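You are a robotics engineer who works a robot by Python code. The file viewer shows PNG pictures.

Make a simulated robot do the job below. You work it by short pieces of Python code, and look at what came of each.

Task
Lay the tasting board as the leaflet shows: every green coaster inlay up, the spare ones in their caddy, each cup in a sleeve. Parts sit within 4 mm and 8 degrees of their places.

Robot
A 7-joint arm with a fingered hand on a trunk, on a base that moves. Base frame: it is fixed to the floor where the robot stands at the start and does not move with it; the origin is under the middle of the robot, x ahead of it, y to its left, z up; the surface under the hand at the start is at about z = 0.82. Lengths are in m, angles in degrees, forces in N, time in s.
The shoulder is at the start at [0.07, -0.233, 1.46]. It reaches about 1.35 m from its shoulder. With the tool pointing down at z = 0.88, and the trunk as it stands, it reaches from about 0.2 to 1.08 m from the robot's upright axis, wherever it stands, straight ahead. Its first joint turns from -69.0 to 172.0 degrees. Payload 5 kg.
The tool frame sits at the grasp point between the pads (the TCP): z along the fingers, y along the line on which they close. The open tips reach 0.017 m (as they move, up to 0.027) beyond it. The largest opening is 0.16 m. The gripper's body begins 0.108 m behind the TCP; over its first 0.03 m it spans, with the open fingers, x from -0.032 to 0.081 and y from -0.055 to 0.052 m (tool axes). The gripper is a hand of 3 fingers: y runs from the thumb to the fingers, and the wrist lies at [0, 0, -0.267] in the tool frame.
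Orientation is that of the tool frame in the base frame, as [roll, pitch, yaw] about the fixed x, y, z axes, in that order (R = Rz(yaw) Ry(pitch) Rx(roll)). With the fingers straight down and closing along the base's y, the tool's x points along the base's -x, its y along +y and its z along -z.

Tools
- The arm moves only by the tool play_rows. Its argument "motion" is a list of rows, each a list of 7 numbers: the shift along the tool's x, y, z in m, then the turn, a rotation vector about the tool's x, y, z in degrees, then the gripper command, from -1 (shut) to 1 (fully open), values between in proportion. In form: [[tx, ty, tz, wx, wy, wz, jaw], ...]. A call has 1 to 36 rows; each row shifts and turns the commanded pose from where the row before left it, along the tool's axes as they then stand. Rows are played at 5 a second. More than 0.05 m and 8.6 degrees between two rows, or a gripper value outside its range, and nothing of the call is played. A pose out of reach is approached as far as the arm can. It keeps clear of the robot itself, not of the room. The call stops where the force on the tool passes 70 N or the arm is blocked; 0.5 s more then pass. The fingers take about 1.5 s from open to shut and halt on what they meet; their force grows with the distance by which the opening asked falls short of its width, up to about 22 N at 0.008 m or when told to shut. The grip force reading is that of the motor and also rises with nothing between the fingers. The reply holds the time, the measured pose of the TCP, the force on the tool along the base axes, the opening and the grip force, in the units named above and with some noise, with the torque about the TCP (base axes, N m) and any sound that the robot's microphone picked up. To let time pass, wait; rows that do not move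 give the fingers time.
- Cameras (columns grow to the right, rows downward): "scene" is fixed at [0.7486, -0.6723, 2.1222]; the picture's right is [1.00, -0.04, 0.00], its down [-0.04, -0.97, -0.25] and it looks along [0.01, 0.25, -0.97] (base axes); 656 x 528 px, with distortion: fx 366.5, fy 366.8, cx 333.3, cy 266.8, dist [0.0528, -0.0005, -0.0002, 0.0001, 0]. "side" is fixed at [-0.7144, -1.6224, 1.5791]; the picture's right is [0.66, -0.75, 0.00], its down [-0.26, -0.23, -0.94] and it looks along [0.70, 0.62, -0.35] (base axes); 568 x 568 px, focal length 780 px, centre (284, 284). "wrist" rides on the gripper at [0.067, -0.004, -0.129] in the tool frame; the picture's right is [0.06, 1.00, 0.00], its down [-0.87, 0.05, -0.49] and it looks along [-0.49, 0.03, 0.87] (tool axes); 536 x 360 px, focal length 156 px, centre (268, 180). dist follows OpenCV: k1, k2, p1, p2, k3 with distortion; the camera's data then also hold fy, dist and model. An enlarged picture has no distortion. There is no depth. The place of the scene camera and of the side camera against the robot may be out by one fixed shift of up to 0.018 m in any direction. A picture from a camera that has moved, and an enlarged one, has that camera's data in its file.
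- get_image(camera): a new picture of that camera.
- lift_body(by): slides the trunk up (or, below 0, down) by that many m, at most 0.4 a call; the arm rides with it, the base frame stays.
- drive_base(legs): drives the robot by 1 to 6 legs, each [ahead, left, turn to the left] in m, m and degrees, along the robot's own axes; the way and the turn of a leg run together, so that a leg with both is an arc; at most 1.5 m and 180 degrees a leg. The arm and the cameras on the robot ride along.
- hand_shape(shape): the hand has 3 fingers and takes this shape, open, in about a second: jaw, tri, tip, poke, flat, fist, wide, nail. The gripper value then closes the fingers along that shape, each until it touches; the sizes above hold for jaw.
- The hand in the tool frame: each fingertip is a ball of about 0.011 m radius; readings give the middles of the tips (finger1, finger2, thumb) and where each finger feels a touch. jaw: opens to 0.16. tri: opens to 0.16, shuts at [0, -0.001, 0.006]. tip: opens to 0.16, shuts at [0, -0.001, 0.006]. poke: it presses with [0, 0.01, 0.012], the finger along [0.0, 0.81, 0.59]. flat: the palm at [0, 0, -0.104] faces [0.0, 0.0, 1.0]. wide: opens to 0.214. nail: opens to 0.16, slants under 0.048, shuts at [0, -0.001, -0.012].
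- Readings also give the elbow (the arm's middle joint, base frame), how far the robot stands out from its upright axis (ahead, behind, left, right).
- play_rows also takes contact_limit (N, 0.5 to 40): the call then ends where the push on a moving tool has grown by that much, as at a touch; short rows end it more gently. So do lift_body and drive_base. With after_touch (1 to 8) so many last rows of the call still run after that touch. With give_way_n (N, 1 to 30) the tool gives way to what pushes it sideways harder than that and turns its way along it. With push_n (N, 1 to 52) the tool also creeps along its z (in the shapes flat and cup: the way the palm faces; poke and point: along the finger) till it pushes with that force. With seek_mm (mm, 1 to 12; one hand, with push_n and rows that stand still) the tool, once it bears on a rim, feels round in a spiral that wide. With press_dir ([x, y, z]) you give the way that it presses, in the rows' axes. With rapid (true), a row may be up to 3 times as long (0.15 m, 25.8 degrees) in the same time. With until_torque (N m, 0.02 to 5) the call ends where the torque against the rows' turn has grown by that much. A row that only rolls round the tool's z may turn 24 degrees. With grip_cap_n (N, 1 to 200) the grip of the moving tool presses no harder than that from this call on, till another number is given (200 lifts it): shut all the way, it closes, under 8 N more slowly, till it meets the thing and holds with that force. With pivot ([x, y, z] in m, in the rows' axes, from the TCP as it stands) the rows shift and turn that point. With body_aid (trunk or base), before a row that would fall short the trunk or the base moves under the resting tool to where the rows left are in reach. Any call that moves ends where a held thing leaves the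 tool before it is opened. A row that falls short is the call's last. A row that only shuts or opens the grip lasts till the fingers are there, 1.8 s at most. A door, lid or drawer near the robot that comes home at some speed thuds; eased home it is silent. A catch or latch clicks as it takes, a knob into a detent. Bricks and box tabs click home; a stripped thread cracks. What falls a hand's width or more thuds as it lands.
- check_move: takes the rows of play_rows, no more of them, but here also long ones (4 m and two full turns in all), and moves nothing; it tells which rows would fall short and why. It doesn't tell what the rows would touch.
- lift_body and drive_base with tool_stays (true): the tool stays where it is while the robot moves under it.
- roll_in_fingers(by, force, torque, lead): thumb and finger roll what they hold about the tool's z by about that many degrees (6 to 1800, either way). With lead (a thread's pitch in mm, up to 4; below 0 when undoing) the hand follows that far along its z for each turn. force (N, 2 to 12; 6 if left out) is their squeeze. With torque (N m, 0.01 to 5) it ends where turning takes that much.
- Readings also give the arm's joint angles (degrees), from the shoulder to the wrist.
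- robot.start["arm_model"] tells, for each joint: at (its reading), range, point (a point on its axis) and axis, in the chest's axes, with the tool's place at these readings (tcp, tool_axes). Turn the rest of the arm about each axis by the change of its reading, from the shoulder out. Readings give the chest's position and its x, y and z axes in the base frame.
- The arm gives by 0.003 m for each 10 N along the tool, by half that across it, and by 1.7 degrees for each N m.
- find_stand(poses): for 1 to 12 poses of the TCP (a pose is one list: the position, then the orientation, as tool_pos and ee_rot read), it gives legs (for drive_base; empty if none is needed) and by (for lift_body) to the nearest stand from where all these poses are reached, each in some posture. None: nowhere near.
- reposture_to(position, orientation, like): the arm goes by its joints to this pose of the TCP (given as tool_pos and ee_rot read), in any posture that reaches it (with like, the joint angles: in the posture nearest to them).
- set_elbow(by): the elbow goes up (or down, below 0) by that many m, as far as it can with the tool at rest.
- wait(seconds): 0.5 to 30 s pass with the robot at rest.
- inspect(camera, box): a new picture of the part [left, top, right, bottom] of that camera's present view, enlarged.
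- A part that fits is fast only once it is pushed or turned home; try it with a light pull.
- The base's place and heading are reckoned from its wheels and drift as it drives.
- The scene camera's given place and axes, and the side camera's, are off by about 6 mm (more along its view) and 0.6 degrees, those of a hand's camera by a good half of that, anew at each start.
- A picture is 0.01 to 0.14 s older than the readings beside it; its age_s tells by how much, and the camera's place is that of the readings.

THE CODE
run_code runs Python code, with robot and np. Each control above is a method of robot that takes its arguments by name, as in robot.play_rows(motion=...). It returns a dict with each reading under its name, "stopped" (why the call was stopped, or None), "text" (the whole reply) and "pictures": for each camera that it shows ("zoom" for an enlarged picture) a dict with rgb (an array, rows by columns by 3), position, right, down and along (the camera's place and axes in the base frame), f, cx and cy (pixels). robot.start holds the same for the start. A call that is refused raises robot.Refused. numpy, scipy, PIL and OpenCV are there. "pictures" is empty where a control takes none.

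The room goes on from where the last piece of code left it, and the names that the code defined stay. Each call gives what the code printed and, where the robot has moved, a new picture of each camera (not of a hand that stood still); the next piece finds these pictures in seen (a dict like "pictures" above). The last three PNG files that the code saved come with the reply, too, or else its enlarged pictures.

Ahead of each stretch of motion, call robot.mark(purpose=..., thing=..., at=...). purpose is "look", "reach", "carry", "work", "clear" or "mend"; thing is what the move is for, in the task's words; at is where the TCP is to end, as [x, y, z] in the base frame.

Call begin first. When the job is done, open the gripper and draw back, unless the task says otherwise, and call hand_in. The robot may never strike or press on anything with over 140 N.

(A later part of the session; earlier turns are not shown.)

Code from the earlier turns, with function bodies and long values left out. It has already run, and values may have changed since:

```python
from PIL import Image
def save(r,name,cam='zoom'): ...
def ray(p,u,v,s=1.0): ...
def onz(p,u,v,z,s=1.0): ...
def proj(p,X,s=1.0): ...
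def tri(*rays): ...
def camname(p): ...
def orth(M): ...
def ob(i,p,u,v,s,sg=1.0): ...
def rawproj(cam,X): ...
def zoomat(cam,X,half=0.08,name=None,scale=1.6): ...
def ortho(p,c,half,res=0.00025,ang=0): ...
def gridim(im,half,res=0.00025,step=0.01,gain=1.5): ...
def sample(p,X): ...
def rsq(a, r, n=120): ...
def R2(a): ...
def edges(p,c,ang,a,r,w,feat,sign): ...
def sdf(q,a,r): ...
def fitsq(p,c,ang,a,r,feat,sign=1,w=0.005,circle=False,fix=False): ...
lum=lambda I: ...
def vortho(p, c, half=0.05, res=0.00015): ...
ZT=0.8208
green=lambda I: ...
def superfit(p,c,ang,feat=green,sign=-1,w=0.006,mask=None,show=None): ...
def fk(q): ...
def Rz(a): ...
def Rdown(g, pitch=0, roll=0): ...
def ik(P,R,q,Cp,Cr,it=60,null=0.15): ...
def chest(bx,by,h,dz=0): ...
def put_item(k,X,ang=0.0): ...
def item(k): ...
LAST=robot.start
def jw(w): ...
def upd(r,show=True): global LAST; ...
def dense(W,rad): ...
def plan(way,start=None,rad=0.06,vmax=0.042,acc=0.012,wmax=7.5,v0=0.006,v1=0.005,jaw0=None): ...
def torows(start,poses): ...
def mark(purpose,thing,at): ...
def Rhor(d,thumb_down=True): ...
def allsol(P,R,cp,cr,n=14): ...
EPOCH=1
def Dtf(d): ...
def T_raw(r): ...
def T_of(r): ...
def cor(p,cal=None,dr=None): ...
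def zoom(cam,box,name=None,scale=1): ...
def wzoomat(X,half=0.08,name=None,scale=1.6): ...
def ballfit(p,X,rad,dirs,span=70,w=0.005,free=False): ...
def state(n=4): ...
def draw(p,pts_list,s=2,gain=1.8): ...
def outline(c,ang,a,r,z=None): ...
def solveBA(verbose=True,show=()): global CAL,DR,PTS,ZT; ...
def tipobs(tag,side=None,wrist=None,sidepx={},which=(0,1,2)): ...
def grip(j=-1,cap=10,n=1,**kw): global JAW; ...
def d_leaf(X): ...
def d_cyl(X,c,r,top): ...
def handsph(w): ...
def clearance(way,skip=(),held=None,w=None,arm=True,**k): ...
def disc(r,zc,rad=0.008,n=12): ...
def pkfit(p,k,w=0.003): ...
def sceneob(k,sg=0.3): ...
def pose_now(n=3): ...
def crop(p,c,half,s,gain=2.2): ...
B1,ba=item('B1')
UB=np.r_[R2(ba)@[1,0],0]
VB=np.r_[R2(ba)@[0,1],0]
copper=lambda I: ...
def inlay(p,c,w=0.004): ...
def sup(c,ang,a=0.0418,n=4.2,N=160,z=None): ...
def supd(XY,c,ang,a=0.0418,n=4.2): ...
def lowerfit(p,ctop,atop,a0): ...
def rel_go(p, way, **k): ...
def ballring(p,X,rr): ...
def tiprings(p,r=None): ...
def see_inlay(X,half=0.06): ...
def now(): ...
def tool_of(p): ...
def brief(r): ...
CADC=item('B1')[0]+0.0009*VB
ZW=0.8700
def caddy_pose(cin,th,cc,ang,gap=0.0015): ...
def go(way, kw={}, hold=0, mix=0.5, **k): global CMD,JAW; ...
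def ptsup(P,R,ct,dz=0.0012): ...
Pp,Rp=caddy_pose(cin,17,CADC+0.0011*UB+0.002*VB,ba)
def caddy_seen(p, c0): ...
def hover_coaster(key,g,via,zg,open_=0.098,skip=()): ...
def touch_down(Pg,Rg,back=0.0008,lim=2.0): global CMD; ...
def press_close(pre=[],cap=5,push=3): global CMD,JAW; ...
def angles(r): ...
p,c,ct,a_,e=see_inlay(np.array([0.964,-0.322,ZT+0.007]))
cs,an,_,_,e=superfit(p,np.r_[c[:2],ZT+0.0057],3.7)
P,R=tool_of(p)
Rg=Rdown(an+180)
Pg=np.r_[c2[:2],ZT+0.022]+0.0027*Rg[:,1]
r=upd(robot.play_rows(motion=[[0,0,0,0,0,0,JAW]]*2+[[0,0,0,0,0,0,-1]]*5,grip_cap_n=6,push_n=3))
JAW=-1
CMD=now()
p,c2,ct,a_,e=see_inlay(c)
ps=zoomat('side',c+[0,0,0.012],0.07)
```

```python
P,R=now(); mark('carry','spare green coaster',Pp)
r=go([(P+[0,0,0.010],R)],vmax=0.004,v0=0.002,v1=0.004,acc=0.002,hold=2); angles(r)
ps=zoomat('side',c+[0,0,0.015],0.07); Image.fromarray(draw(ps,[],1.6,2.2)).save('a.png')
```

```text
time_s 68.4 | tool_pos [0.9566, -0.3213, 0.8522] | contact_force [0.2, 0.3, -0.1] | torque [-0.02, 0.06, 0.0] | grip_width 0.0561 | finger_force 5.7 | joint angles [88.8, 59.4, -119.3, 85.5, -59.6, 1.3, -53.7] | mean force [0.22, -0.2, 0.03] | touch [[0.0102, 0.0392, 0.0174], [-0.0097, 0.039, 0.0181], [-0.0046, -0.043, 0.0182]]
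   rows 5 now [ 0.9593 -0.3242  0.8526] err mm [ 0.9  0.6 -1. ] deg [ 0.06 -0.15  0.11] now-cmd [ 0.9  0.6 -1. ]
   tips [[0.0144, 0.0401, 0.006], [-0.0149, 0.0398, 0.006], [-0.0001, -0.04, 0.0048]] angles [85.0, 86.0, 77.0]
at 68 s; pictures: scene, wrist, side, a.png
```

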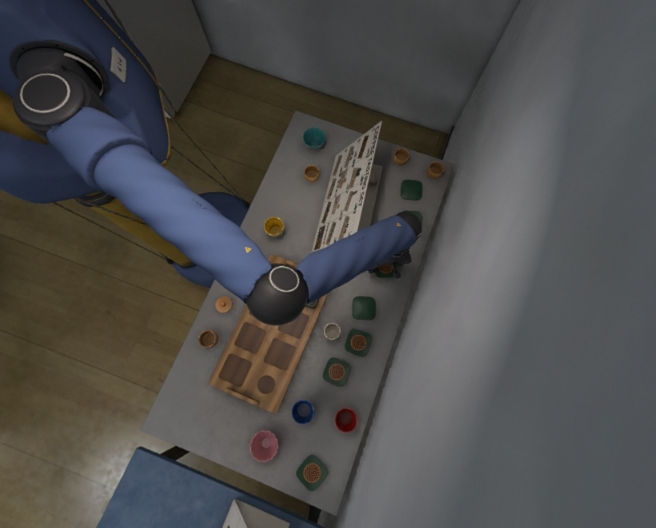

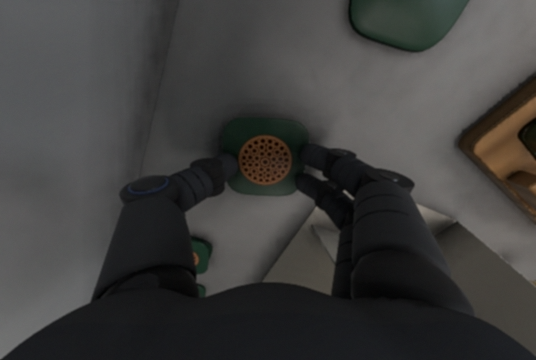

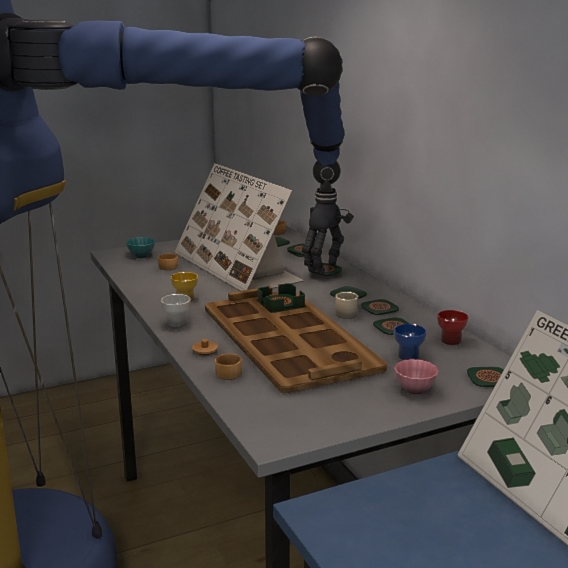

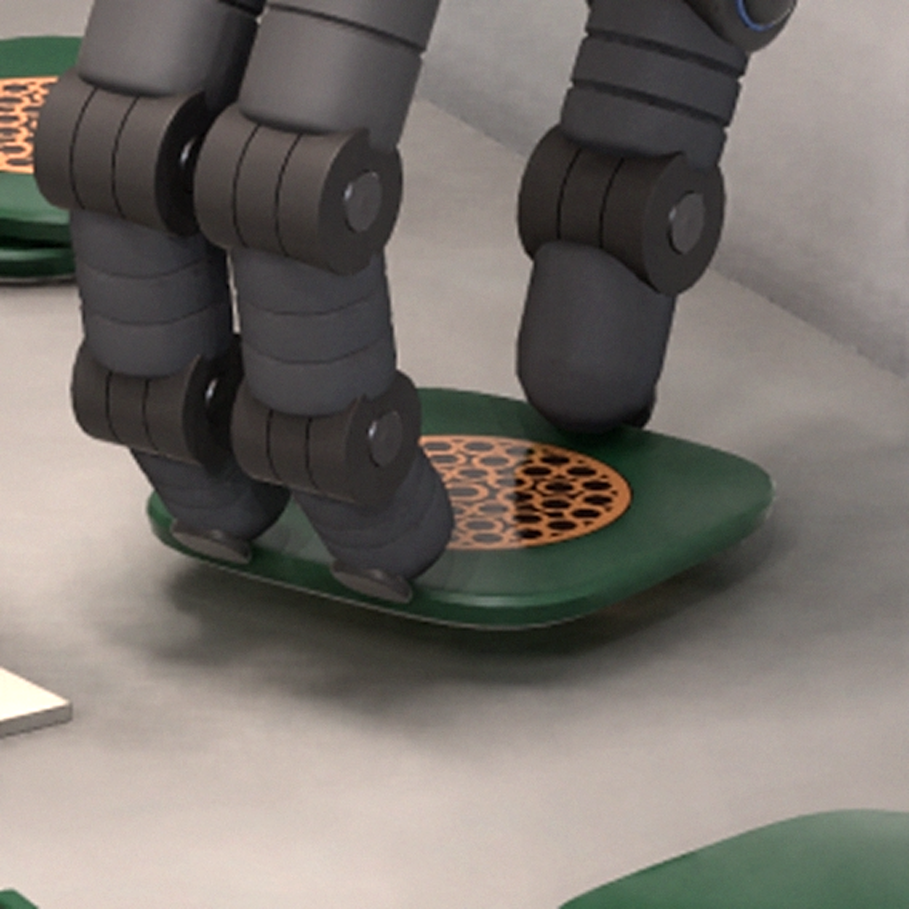

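```python
def in_hand(z=0.0164):
    P,R=now(); p=wzoomat(P+R@np.array([0,-0.002,z]),0.06); P,R=tool_of(p)
    # work in the tool frame, so that a tilted hand is handled too
    q=cor(p); F=np.diag([-1.,1,-1]); pt_=dict(q)
    for k in('right','down','along'): pt_[k]=F@R.T@q[k]
    pt_['position']=F@R.T@(q['position']-P); pt_['raw']=True
    c,a,e=inlay(pt_,np.array([0,-0.002,-z]),0.006)
    cs,an,_,_,e2=superfit(pt_,np.r_[c[:2],-z-0.0013],0,w=0.003,mask=lambda E:(np.abs(E[:,0])>0.027))
    return F@c,an,a,pt_
_cor=cor
def cor(p,cal=None,dr=None): return p if p.get('raw') else _cor(p,cal,dr)
def caddy_pose2(ct,th,cc,ang,floor):
    Rp=Rdown(ang+180,0,-th); u=np.r_[R2(ang)@[1,0],0]; cin=ct+[0,0,0.0035]
    P=np.array([cc[0],cc[1],0])+0.0012*u-Rp@cin+Rp[:,0]*cin[0]*0.5
    P[2]=floor-(Rp@(ct+[0,-0.040,0.007]))[2]; return P,Rp
ct,an_in,a_,_p=in_hand(); print(ct*1000,an_in,a_*2000)
Pp,Rp=caddy_pose2(ct,12,CADC,ba,0.8463); print(Pp)
P,R=now()
way=[(P+[0,0,0.06],R),([0.87,-0.445,0.925],Rdown(168,0,-4)),(Pp+[0,0,0.062],Rp),(Pp+[0,0,0.032],Rp)]
clearance(way,w=0.06,held=disc(0.05,0.02))
mark('carry','spare green coaster',Pp); r=go(way,vmax=0.028,acc=0.008); angles(r)
pw=wzoomat(CADC+[0,0,0.03],0.08); cs_,im=caddy_seen(pw,CADC); P,R=tool_of(pw); ct,an_in,a_,_p=in_hand(); cw=P+R@(ct+[0,0,0.0035])
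print('caddy',(cs_-CADC)@UB*1000,(cs_-CADC)@VB*1000,'coaster-caddy',(cw-cs_)@UB*1000,(cw-cs_)@VB*1000,cw[2],ct*1000,an_in)
Image.fromarray(draw(pw,[(outline(cs_,ba,0.0484,0.014),(0,255,255)),(ptsup(P,R,ct),(255,255,0))],1.5,2.2)).save('a.png')
```

```text
[-0.598  -2.6443 16.4   ] 0.3939235571591857 54.40419988729657
[ 0.677  -0.4078  0.8781]
   clearance: {'leaf': (41, 0)} of 21 ik err 0.0 q end [  88.   86. -113.  112.  -72.    1.  -27.]
time_s 73.0 | tool_pos [0.6762, -0.4062, 0.9104] | contact_force [0.1, 0.4, -0.7] | torque [0.01, -0.04, 0.02] | grip_width 0.0561 | finger_force 6.4 | joint angles [90.5, 85.9, -116.1, 112.4, -72.0, 1.1, -27.1] | touch [[0.0086, 0.039, 0.0181], [-0.0092, 0.0388, 0.0181], [-0.0048, -0.0442, 0.0174]]
   rows 17 now [ 0.6771 -0.4091  0.9117] err mm [ 0.1 -1.3  1.6] deg [-0.01  0.28  0.35] now-cmd [ 0.5 -1.3  0.7]
   tips [[0.0144, 0.0401, 0.006], [-0.0149, 0.0398, 0.006], [-0.0001, -0.04, 0.0048]] angles [85.0, 85.0, 72.0]
caddy -1.3999999999999642 4.200000000000003 coaster-caddy 3.2378955170321513 -5.172138503874506 0.8916365014905041 [-0.4948 -2.7751 16.4   ] -0.5248214603459687
at 73 s; pictures: scene, wrist, side, a.png
```

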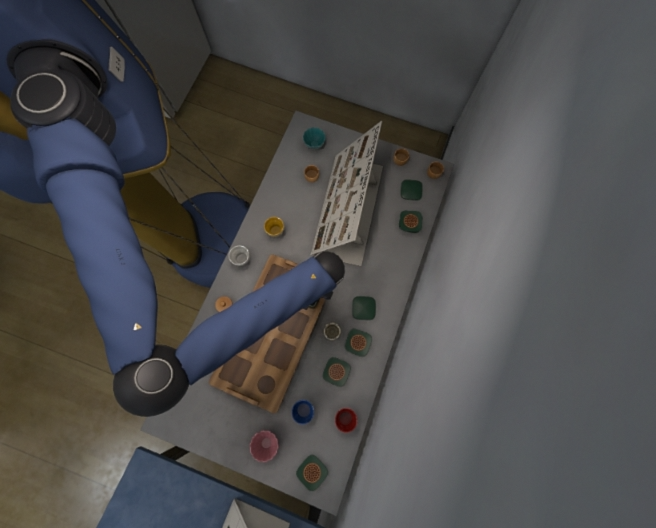

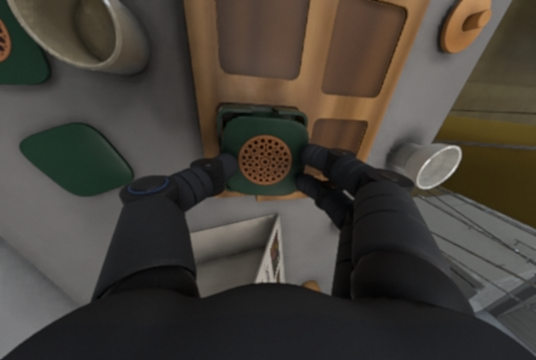

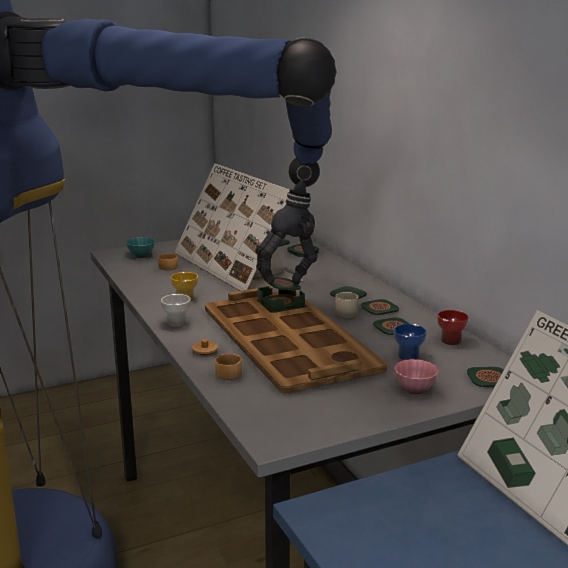

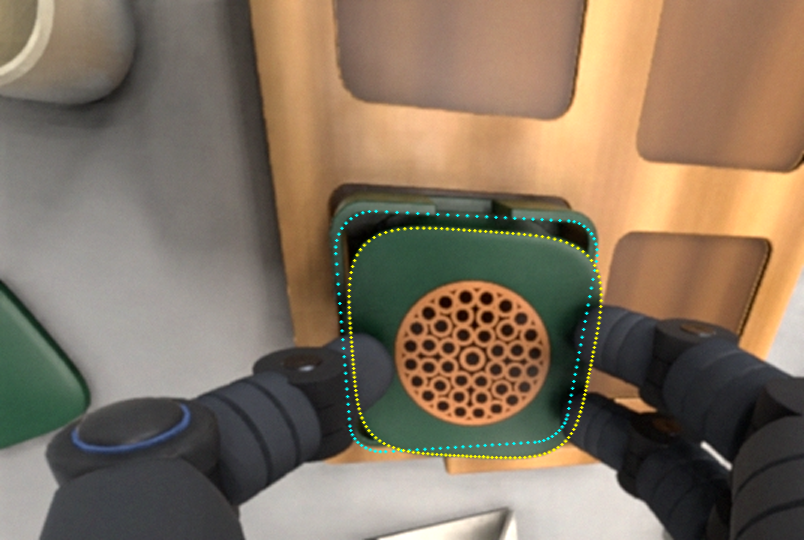

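```python
def board_offset(keys,show=True):
    p=robot.get_image(camera='wrist')['pictures']['wrist']; p['epoch']=EPOCH; q=cor(p)
    pts=np.vstack([outline(item(k)[0],ba,0.052,0.005) for k in keys]); uv=proj(q,pts); lo=np.maximum(uv.min(0),0); hi=np.minimum(uv.max(0)+1,[536,360])
    p=zoom('wrist',[lo[0],lo[1],hi[0],hi[1]]); out=[]
    for k in keys:
        c0=np.r_[item(k)[0][:2],PTS['B1'][2]]
        c,a,_,_,e=fitsq(p,c0,ba,{'B1':0.0507,'B4':0.0296}.get(k,0.0436),0.0097,lum,circle=(k=='B4'),w=0.004,fix=True); out.append(c-c0)
        if show: print('   ',k,'u %.1f v %.1f ang %.1f e %.2f'%((c-c0)@UB*1000,(c-c0)@VB*1000,a,e))
    return np.mean(out,0),p
off,p=board_offset(['B2','F2']); P,R=tool_of(p); cw=P+R@(ct+[0,0,0.0035]); print((cw-CADC-off)@UB*1000,(cw-CADC-off)@VB*1000)
im=gridim(ortho(pw,[CADC[0]+off[0],CADC[1]+off[1],ZW],0.06,0.0002,ba)[0],0.06,0.0002,0.0484,3.0)
ps=zoomat('side',CADC+[0,0,0.04],0.08); im2=draw(ps,[(ptsup(P-off,R,ct),(255,255,0)),(outline(CADC,ba,0.0484,0.014,ZW),(0,255,255))],600/568,2.2)
Image.fromarray(np.hstack([im,im2[:600,:600]])).save('a.png')
```

```text
B2 u -0.2 v 1.4 ang -25.1 e 0.16
    F2 u 0.1 v 1.4 ang -25.1 e 0.18
1.8719264210626694 -2.344877392136615
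at 73 s; pictures: a.png
```

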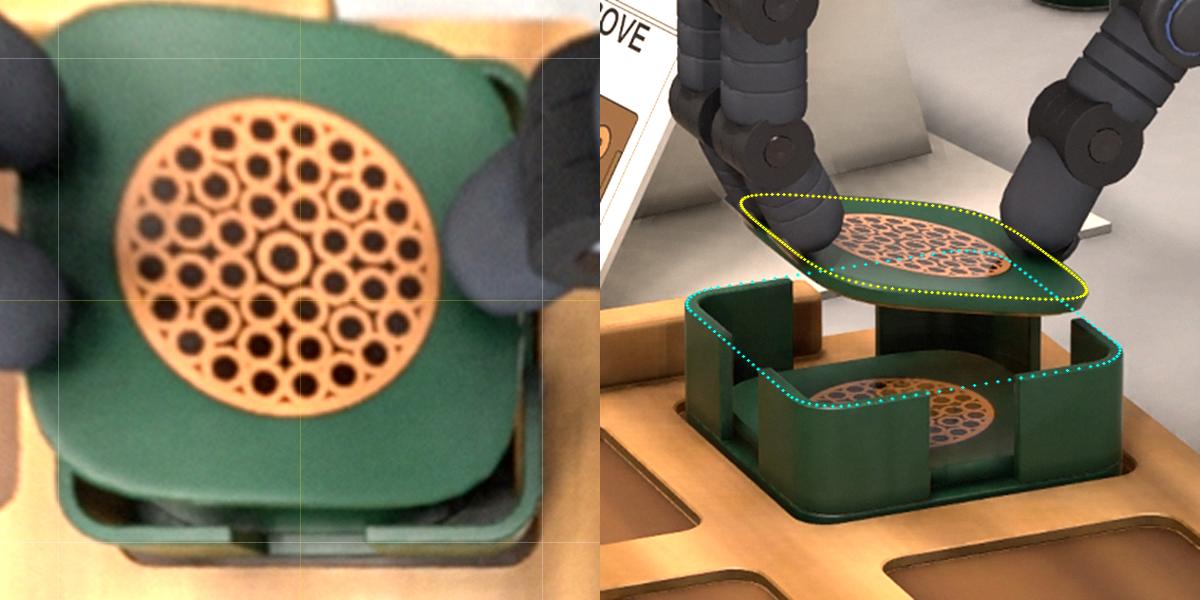

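```python
def rel_move(d_list,R=None,kw={},**k):
    # steps relative to the present command (world axes)
    return go([(CMD[0]+np.array(d),CMD[1] if R is None else R) for d in d_list],kw=kw,mix=0,**k)
def caddy_lower(ct,th,floor):
    off,p=board_offset(['B2','F2'],False); P,R=tool_of(p); Pp,Rp=caddy_pose2(ct,th,CADC+off,ba,floor); d=Pp-P; print('correction',(d*1000).round(1))
    mark('carry','spare green coaster',Pp)
    r=rel_move([[d[0],d[1],-0.007],[d[0],d[1],d[2]-0.001]],kw=dict(contact_limit=2.0),rad=0.004,vmax=0.005,v0=0.004,v1=0.002); angles(r)
    off,p=board_offset(['B2','F2'],False); P,R=tool_of(p); cw=P+R@(ct+[0,0,0.0035])
    print('coaster-caddy u %.1f v %.1f low edge %.4f'%((cw-CADC-off)@UB*1000,(cw-CADC-off)@VB*1000,(P+R@(ct+[0,-0.04,0.007]))[2]))
    ps=zoomat('side',CADC+[0,0,0.03],0.08); Image.fromarray(draw(ps,[],1.4,2.2)).save('b.png')
caddy_lower(ct,12,0.8463)
```

```text
correction [  0.4   2.6 -33.6]
time_s 75.3 | tool_pos [0.6761, -0.4018, 0.8765] | contact_force [-0.3, -0.6, -0.3] | torque [-0.02, 0.01, -0.07] | grip_width 0.0565 | finger_force 6.3 | joint angles [87.1, 84.2, -117.0, 110.9, -67.5, -0.2, -27.2] | touch [[0.009, 0.0388, 0.0185], [-0.0099, 0.039, 0.0179], [-0.0042, -0.0428, 0.0154]]
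   >> stopped in row 8: the force on the tool changed by as much as was asked; the commanded pose now lies on the row's line, as far along as the tool got {}
   rows 8 now [ 0.6778 -0.4048  0.8783] err mm [0.9 0.5 2. ] deg [-0.1  -0.12  0.39] now-cmd [0.9 0.5 0. ]
   tips [[0.0144, 0.0401, 0.006], [-0.0144, 0.0399, 0.0071], [0.0, -0.0389, 0.004]] angles [84.0, 85.0, 71.0]
coaster-caddy u 0.7 v 2.4 low edge 0.8466
at 75 s; pictures: scene, wrist, side, b.png
```

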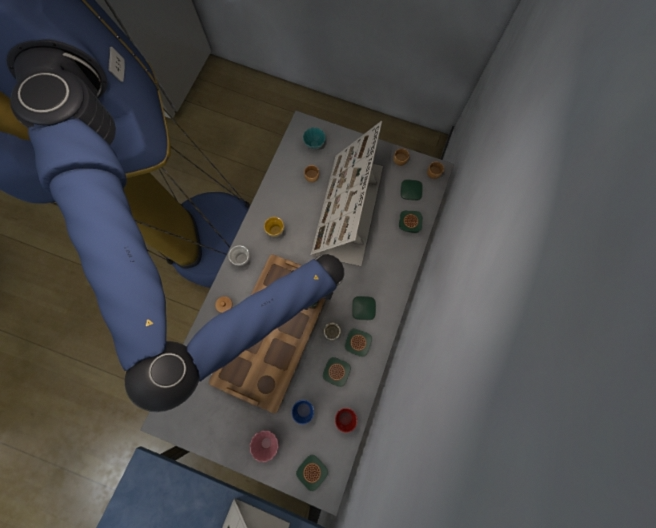

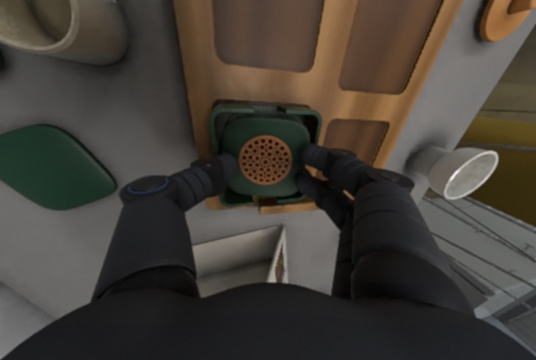

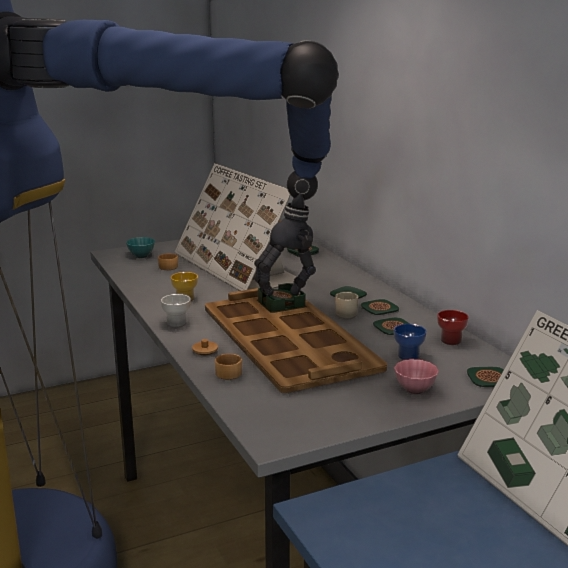

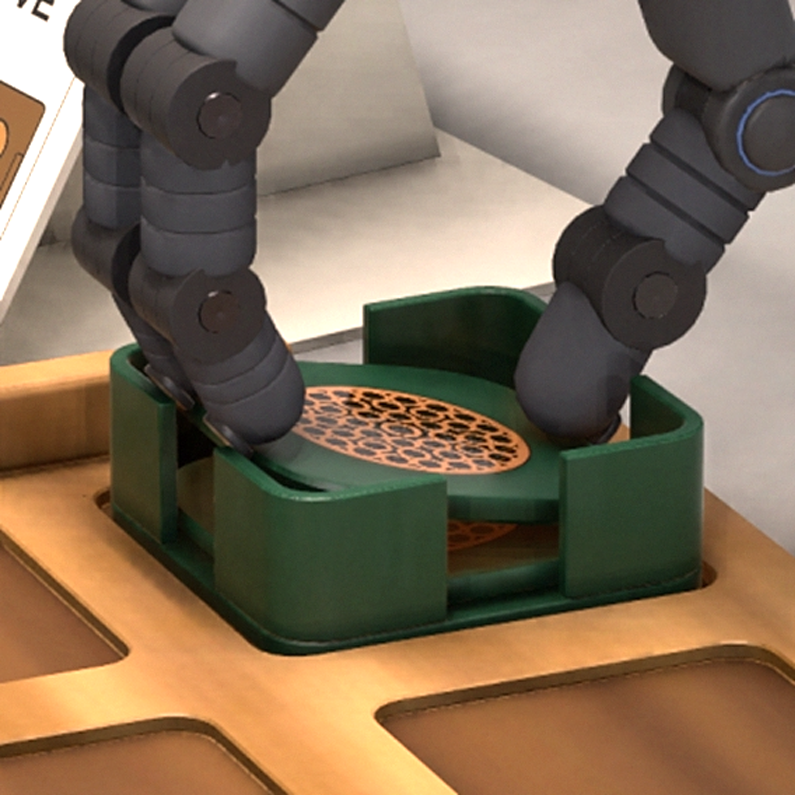

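```python
mark('clear','spare green coaster',now()[0]+[0,0,0.07])
r=grip(jw(0.0635),6)
ps=zoomat('side',CADC+[0,0,0.03],0.08); Image.fromarray(draw(ps,[],1.3,2.2)).save('b.png')
```

```text
time_s 76.5 | tool_pos [0.676, -0.4018, 0.8768] | contact_force [-1.1, -0.8, 0.1] | torque [-0.04, -0.03, -0.04] | grip_width 0.0647 | finger_force 0.0 | joint angles [87.2, 84.2, -117.0, 110.9, -67.6, -0.2, -27.2] | mean force [-0.69, -0.77, 0.06] | touch [None, None, [-0.0097, -0.0461, 0.0012]]
at 76 s; pictures: scene, wrist, side, b.png
```

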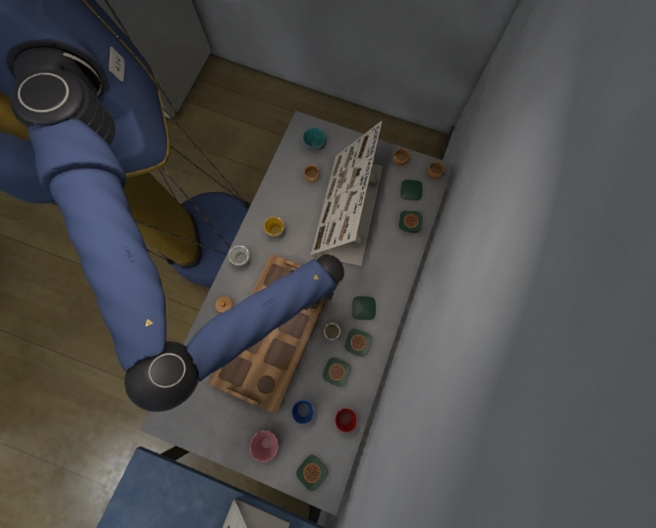

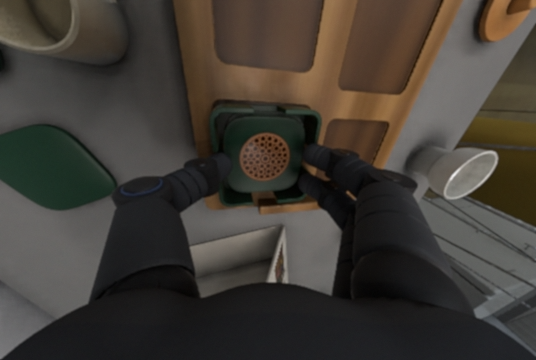

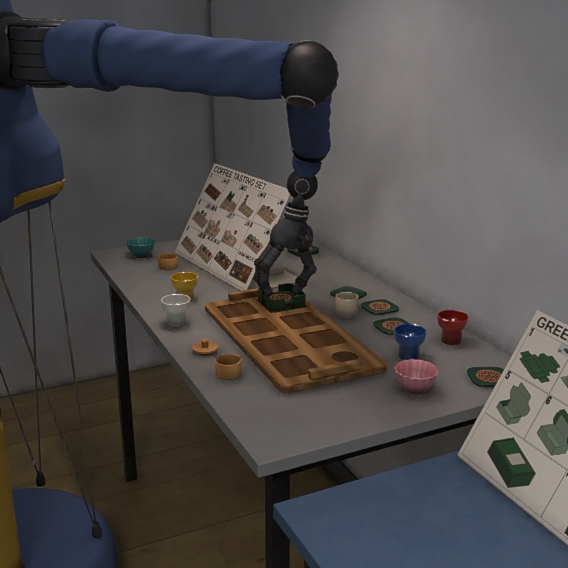

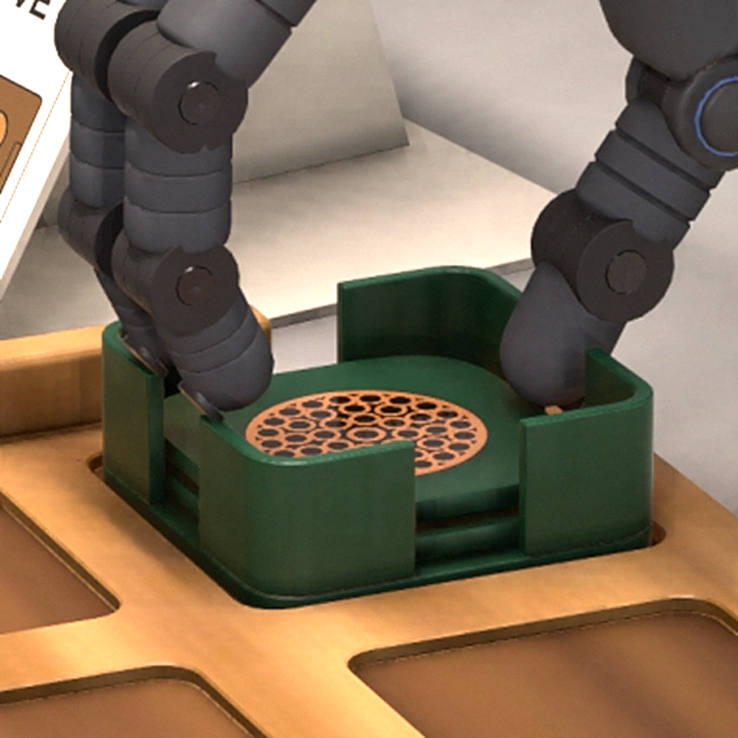

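```python
P,R=now(); c,a=item('stackA')
r,Rg,Pg=hover_coaster('stackA',a+90,[(P+[0,0,0.065]-0.003*VB,R),([0.88,-0.45,0.93],Rdown(135,0,-3),jw(0.09)),([1.0,-0.335,0.92],Rdown(100),jw(0.096))],ZT+0.022,0.096)
p,c,ct,a_,e=see_inlay(np.r_[Pg[:2],ZT+0.014]); print('seen',c,(c-Pg)*1000,ct*1000)
P,R=tool_of(p); Pg=np.r_[c[:2],ZT+0.022]+0.0018*Rg[:,1]; d=Pg-P; print('correction',d*1000, 'now-cmd',(P-CMD[0])*1000)
r=go([(Pg+[0,0,0.012],Rg),(Pg,Rg)],mix=0.5,rad=0.005,vmax=0.008,v1=0.003,acc=0.005)
p,c,ct,a_,e=see_inlay(c); print('in hand',ct*1000)
```

```text
clearance: {'wall': (32, 21)} of 33 ik err 0.0 q end [  79.   40. -100.   64.  -71.   -0.   42.]
time_s 81.4 | tool_pos [1.0693, -0.149, 0.8663] | contact_force [-0.2, -0.4, 0.3] | torque [0.0, -0.01, -0.01] | grip_width 0.0953 | finger_force 0.0 | joint angles [81.6, 41.8, -104.5, 67.9, -68.9, 1.4, 44.8]
   rows 19 now [ 1.0697 -0.1515  0.8656] err mm [-1.6 -1.   1.7] deg [0.12 0.18 0.24] now-cmd [-2.   0.4  2. ]
seen [ 1.0707 -0.1508  0.8339] [-0.5884 -0.3098 -8.    ] [-1.0229  0.7381 31.6671]
correction [  1.1137   2.5244 -23.6687] now-cmd [-1.9508  0.446   2.0051]
time_s 82.7 | tool_pos [1.0696, -0.1447, 0.8414] | contact_force [-1.0, -0.8, 0.9] | torque [-0.01, -0.02, 0.01] | grip_width 0.0953 | finger_force 0.1 | joint angles [80.1, 40.4, -105.4, 65.8, -66.9, 1.7, 44.4]
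   rows 4 now [ 1.072  -0.1455  0.8427] err mm [1.2 3.5 0.7] deg [0.09 0.2  0.18] now-cmd [0.2 3.8 1.7]
in hand [-1.4234 -4.6294  8.725 ]
at 83 s; pictures: scene, wrist, side, 301_zoom.png, 306_zoom.png
```

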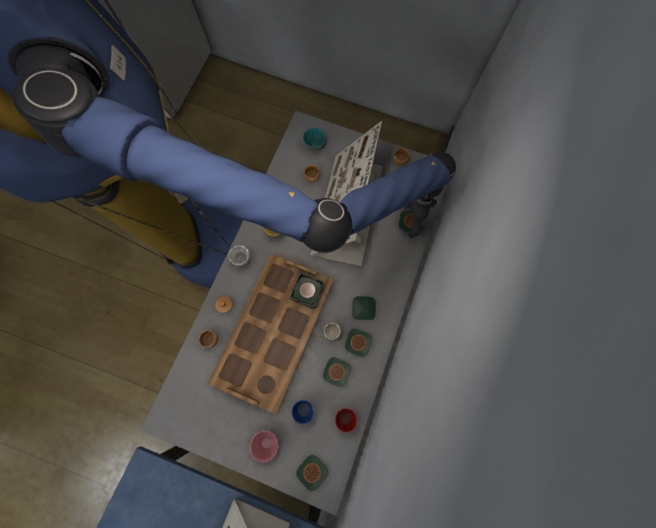

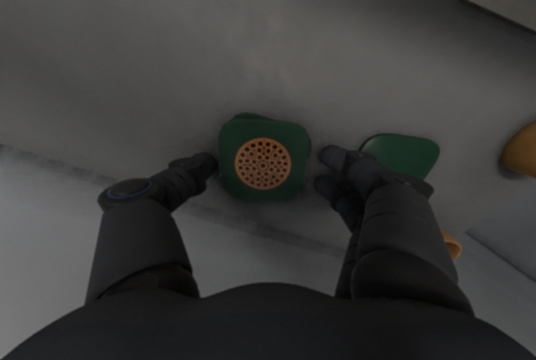

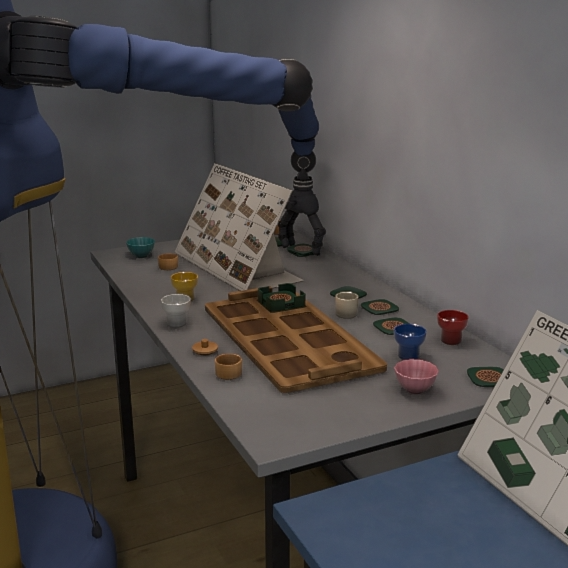

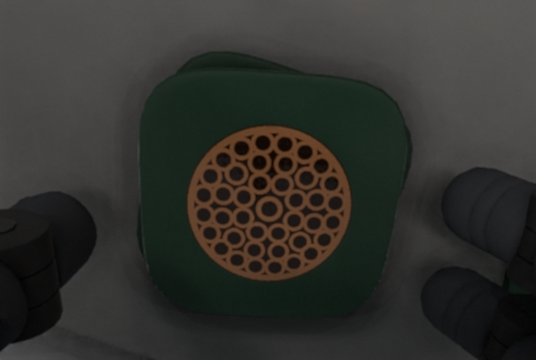

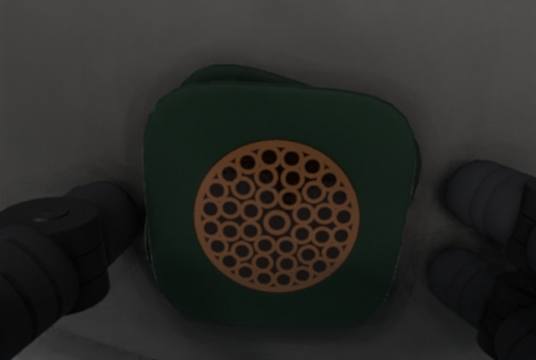

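```python
r=grip(-1,6); angles(r)
assert r['finger_force']>4 and r['grip_width']>0.0765
ct,an_in,a_,_p=in_hand(0.0087); print(ct*1000,an_in,a_*2000)
def caddy_pose3(ct,th):
    Pp,Rp=caddy_pose2(ct,th,CADC,ba,0.8533); f=np.array(LAST['fingertips'][:2]).mean(0); print('finger ball over wall',(Pp+Rp@f)[2]-0.010-ZW); return Pp,Rp
for th in (11,12,13,14): caddy_pose3(ct,th)
Pp,Rp=caddy_pose3(ct,13)
P,R=now()
way=[(P+[0,0,0.07],R),([1.0,-0.335,0.92],Rdown(100)),([0.88,-0.45,0.93],Rdown(135,0,-4)),(Pp+[0,0,0.06],Rp),(Pp+[0,0,0.024],Rp)]
assert clearance(way,w=0.08,held=disc(0.05,0.012))>0.01
mark('carry','spare green coaster',Pp); r=go(way,vmax=0.033,acc=0.008,rad=0.045); angles(r)
ct,an_in,a_,_p=in_hand(0.0087); print(ct*1000,an_in,a_*2000)
off,p=board_offset(['B2','F2']); P,R=tool_of(p); cw=P+R@(ct+[0,0,0.0035]); print((cw-CADC-off)@UB*1000,(cw-CADC-off)@VB*1000)
pw=wzoomat(CADC+[0,0,0.03],0.08)
Image.fromarray(gridim(ortho(pw,[CADC[0]+off[0],CADC[1]+off[1],ZW],0.06,0.0002,ba)[0],0.06,0.0002,0.0484,3.0)).save('a.png')
```

```text
time_s 84.0 | tool_pos [1.07, -0.1452, 0.8416] | contact_force [0.8, -0.7, 0.1] | torque [-0.04, 0.02, -0.03] | grip_width 0.0791 | finger_force 6.4 | joint angles [80.1, 40.4, -105.4, 65.8, -66.9, 1.6, 44.4] | mean force [-0.16, 0.02, -0.12] | touch [[0.0144, 0.0401, 0.0081], [-0.0153, 0.0398, 0.0088], [0.0001, -0.0432, 0.0078]]
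   tips [[0.0151, 0.0495, 0.0068], [-0.0151, 0.0486, 0.0073], [-0.0004, -0.053, 0.005]] angles [8.0, 10.0, 16.0]
[-0.8942 -1.8274  8.7   ] 0.019553917665028696 54.857850443281045
finger ball over wall -0.0008687071742145003
finger ball over wall 0.0006554422391599202
finger ball over wall 0.0021712589198301657
finger ball over wall 0.0036782811353514022
finger ball over wall 0.0021712589198301657
   clearance: {'wall': (34, 11)} of 33 ik err 0.0 q end [  83.   85. -109.  110.  -71.    2.  -28.]
time_s 89.0 | tool_pos [0.6767, -0.404, 0.9015] | contact_force [0.5, 0.3, -0.4] | torque [0.01, 0.0, 0.0] | grip_width 0.0781 | finger_force 5.8 | joint angles [87.1, 85.2, -113.7, 111.4, -71.4, 1.5, -27.1] | touch [[0.0153, 0.0408, 0.0079], [-0.0152, 0.0391, 0.0078], [0.0003, -0.0435, 0.008]]
   rows 23 now [ 0.6763 -0.408   0.9016] err mm [-0.1 -0.2 -0.4] deg [-0.37  0.18  0.07] now-cmd [1.2 0.  1. ]
   tips [[0.0145, 0.0471, 0.0057], [-0.0153, 0.0481, 0.0058], [-0.0004, -0.053, 0.005]] angles [19.0, 13.0, 18.0]
[-0.9307 -1.9207  8.7   ] -0.3481559444311522 55.16281578191346
    B2 u -1.1 v 0.5 ang -25.0 e 0.12
    F2 u -0.7 v 0.4 ang -25.0 e 0.19
2.1778639259647528 -0.33112549057470314
at 89 s; pictures: scene, wrist, side, a.png
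```

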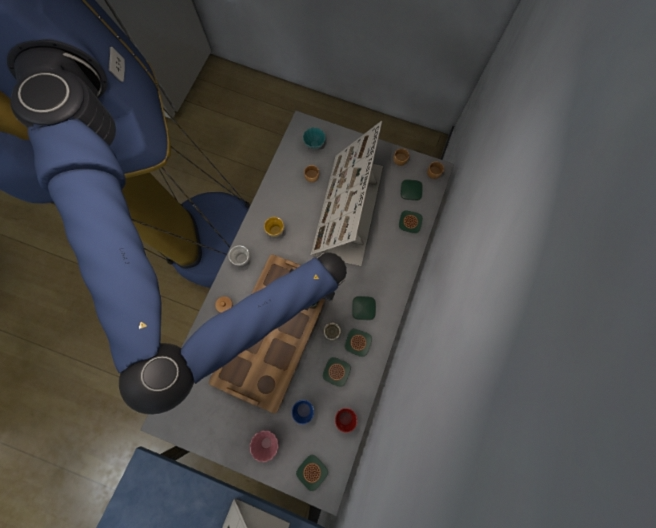

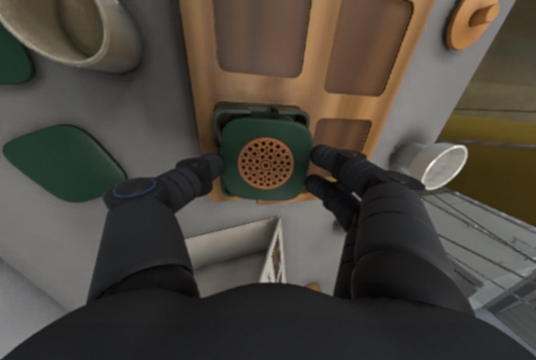

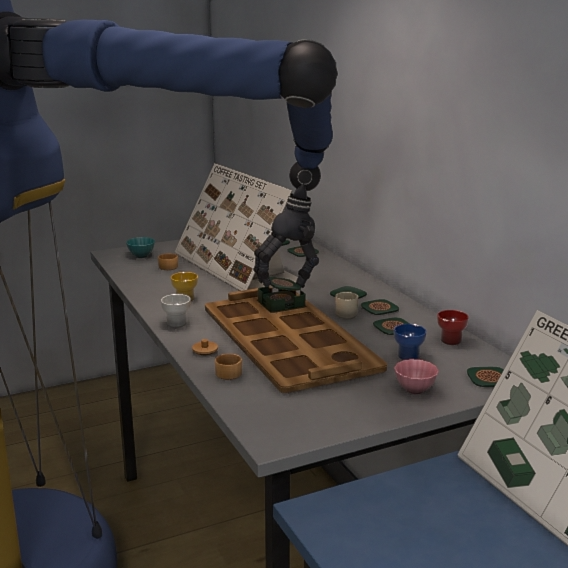

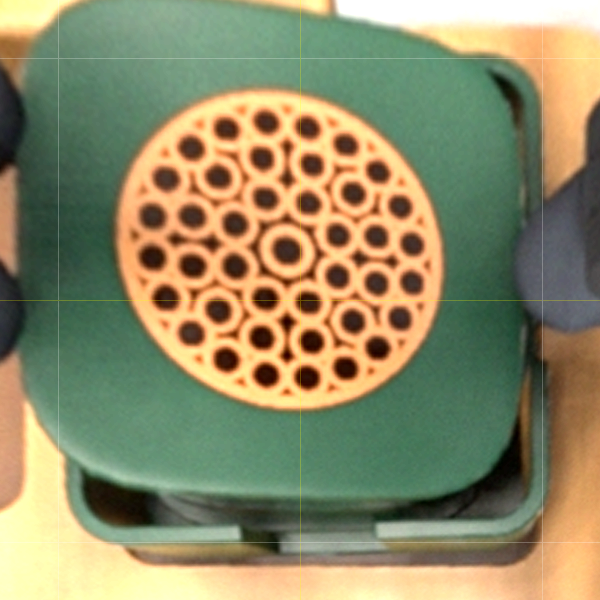

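```python
CADC=CADC+0.0008*UB+0.0007*VB
Pp,Rp=caddy_pose2(ct,13,CADC+off,ba+1.7,0.8533); d=Pp-P; print(d*1000)
mark('carry','spare green coaster',Pp)
dd=0.4*d; 
r=rel_move([[dd[0],dd[1],-0.007],[dd[0],dd[1],d[2]-0.0005]],R=Rz(1.7)@CMD[1],kw=dict(contact_limit=2.0),rad=0.004,vmax=0.005,v0=0.004,v1=0.002); angles(r)
off,p=board_offset(['B2','F2'],False); P,R=tool_of(p); cw=P+R@(ct+[0,0,0.0035])
print('coaster-caddy u %.1f v %.1f low edge %.4f'%((cw-CADC-off)@UB*1000,(cw-CADC-off)@VB*1000,(P+R@(ct+[0,-0.04,0.007]))[2]))
ps=zoomat('side',CADC+[0,0,0.03],0.08); Image.fromarray(draw(ps,[],1.2,2.2)).save('b.png')
```

```text
[  0.4697   1.4021 -23.5516]
time_s 90.9 | tool_pos [0.6762, -0.406, 0.8772] | contact_force [-1.0, 0.1, 0.4] | torque [-0.06, 0.02, -0.02] | grip_width 0.078 | finger_force 5.4 | joint angles [84.7, 84.0, -114.5, 110.0, -68.2, 0.3, -29.3] | touch [[0.0152, 0.0402, 0.0076], [-0.015, 0.04, 0.0078], [0.0002, -0.0425, 0.0079]]
   >> stopped in row 5: the force on the tool changed by as much as was asked; the commanded pose now lies on the row's line, as far along as the tool got {}
   rows 5 now [ 0.6769 -0.4079  0.8758] err mm [ 1.6 -0.5 -0.7] deg [-0.11 -0.32  0.33] now-cmd [ 1.6 -0.5 -0.7]
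   tips [[0.0149, 0.0486, 0.0061], [-0.0153, 0.0481, 0.0058], [0.0008, -0.052, 0.0049]] angles [10.0, 14.0, 18.0]
coaster-caddy u 1.3 v -1.2 low edge 0.8514
at 91 s; pictures: scene, wrist, side, b.png
```

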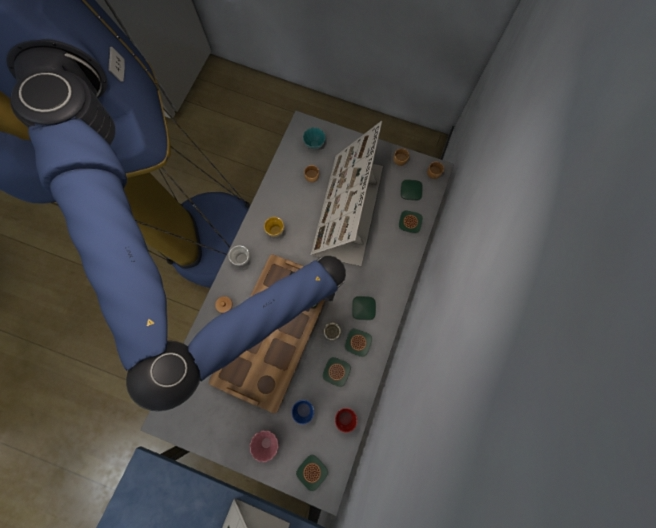

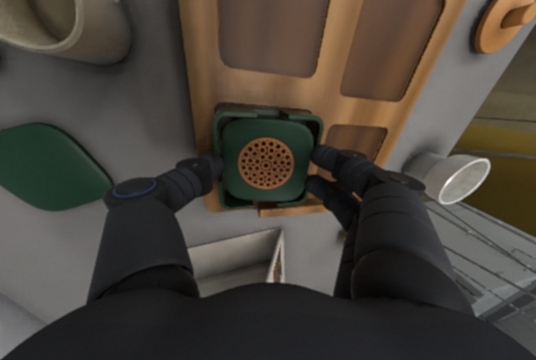

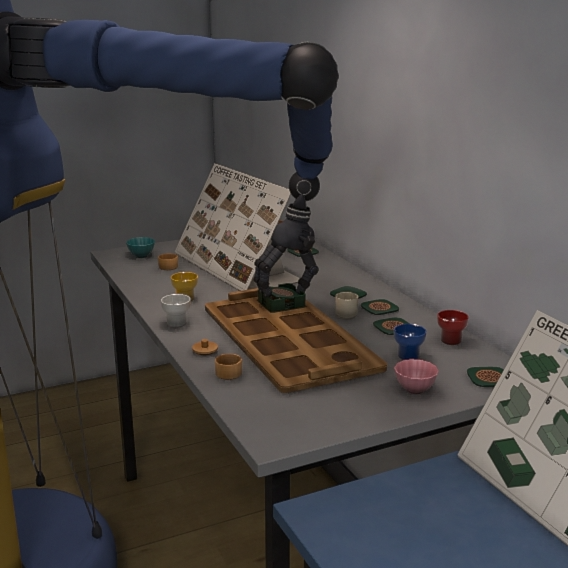

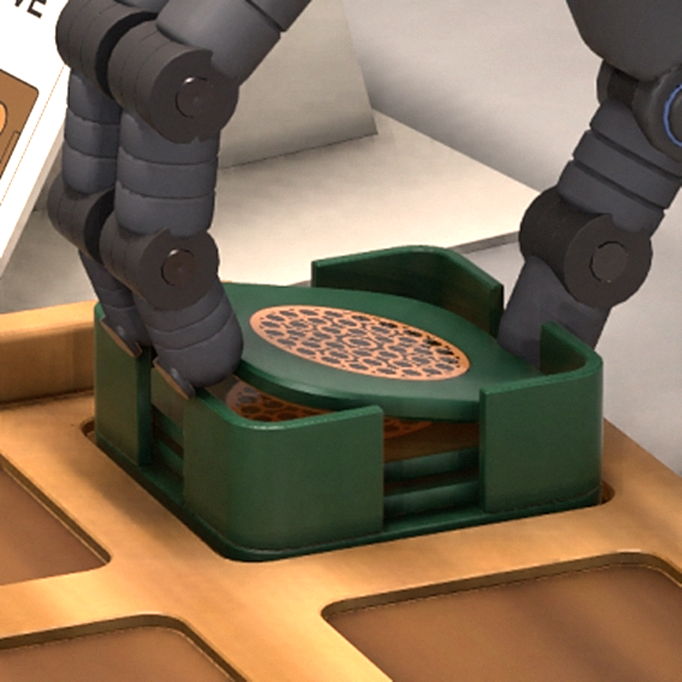

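```python
def nail_land(key,g,via,skip=(),upside=False,z0=None):
    global CMD
    c,a=item(key); z0=ZT if z0 is None else z0; Rg=Rdown(g); Pg=np.array([c[0],c[1],z0+0.0225])+0.0027*Rg[:,1]
    way=list(via)+[(Pg+[0,0,0.055],Rg,jw(0.068)),(Pg+[0,0,0.012],Rg)]
    assert clearance(way,skip=skip)>0.008
    mark('reach','green coaster',Pg); r=go(way,rad=0.045); assert not r['stopped']
    X=np.r_[c[:2],z0+0.007]
    if upside:
        p=wzoomat(X,0.065); c2,an,a_,n_,e=superfit(p,np.r_[c[:2],z0+0.003],a,w=0.005,mask=lambda E:np.abs((E-c[:2])@Rg[:2,0])>0.027)
    else: p,c2,ct,a_,e=see_inlay(X)
    P,R=tool_of(p); d=np.r_[c2[:2],z0+0.0225]+0.0027*Rg[:,1]-P; print('   correction',(d*1000).round(1),'e',round(e,2)); assert np.abs(d[:2]).max()<0.007
    k=0.7; r=rel_move([[k*d[0],k*d[1],-0.005],[k*d[0],k*d[1],d[2]-0.005]],kw=dict(contact_limit=2.5),rad=0.003,vmax=0.004,v0=0.004,v1=0.002); angles(r)
    return r
def nail_close(cap=6,push=3):
    global JAW,CMD
    r=upd(robot.play_rows(motion=[[0,0,0,0,0,0,JAW]]*1+[[0,0,0,0,0,0,-1]]*5,grip_cap_n=cap,push_n=push)); JAW=-1; CMD=now(); angles(r)
    return r
mark('clear','spare green coaster',now()[0]+[0,0,0.06])
r=grip(jw(0.088),6)
ps=zoomat('side',CADC+[0,0,0.03],0.08); Image.fromarray(draw(ps,[],1.2,2.2)).save('b.png')
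P,R=now(); c,a=item('c4')
r=nail_land('c4',a+180,[(P+[0,0,0.062],R),([0.715,-0.56,0.935],Rdown(155,0,-3),jw(0.072))])
ct,an_in,a_,_p=in_hand(0.0155); print(ct*1000,an_in,a_*2000)
```

```text
time_s 92.0 | tool_pos [0.6761, -0.406, 0.877] | contact_force [-0.2, -0.2, 0.2] | torque [-0.01, 0.01, -0.01] | grip_width 0.0876 | finger_force 0.0 | joint angles [84.7, 84.0, -114.5, 110.0, -68.2, 0.4, -29.3] | mean force [-0.09, 0.14, 0.14]
   clearance: {'jar': (40, 10)} of 20 ik err 0.0 q end [  77.   89. -109.   82.  -58.    4.  -56.]
time_s 95.3 | tool_pos [0.7648, -0.6816, 0.8532] | contact_force [0.7, -0.3, 0.2] | torque [-0.02, 0.0, -0.01] | grip_width 0.0685 | finger_force 0.1 | joint angles [76.7, 89.4, -108.1, 83.2, -58.9, 3.3, -56.7]
   rows 12 now [ 0.7645 -0.6842  0.8538] err mm [ 0.4  0.7 -0.6] deg [0.12 0.31 0.46] now-cmd [ 2.   0.7 -0.6]
   correction [ -1.1   2.1 -11.4] e 0.01
time_s 96.9 | tool_pos [0.7634, -0.6809, 0.8414] | contact_force [-0.3, 0.3, 2.1] | torque [-0.02, -0.04, -0.02] | grip_width 0.0688 | finger_force 0.1 | joint angles [75.5, 88.7, -108.5, 82.7, -57.3, 3.4, -56.3] | touch [None, None, [0.0002, -0.043, 0.0148]]
   >> stopped in row 5: the force on the tool changed by as much as was asked; the commanded pose now lies on the row's line, as far along as the tool got {}
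   rows 5 now [ 0.7646 -0.6838  0.842 ] err mm [ 2.9 -0.4  3.9] deg [-0.04  0.03  0.58] now-cmd [ 2.9 -0.4  0. ]
   tips [[0.0154, 0.0456, 0.0067], [-0.0144, 0.0449, 0.0061], [-0.0003, -0.0464, 0.005]] angles [None, None, 71.0]
[-0.3557 -1.5925 15.5   ] -0.447723198049454 54.878903627658765
at 97 s; pictures: scene, wrist, side, b.png
```

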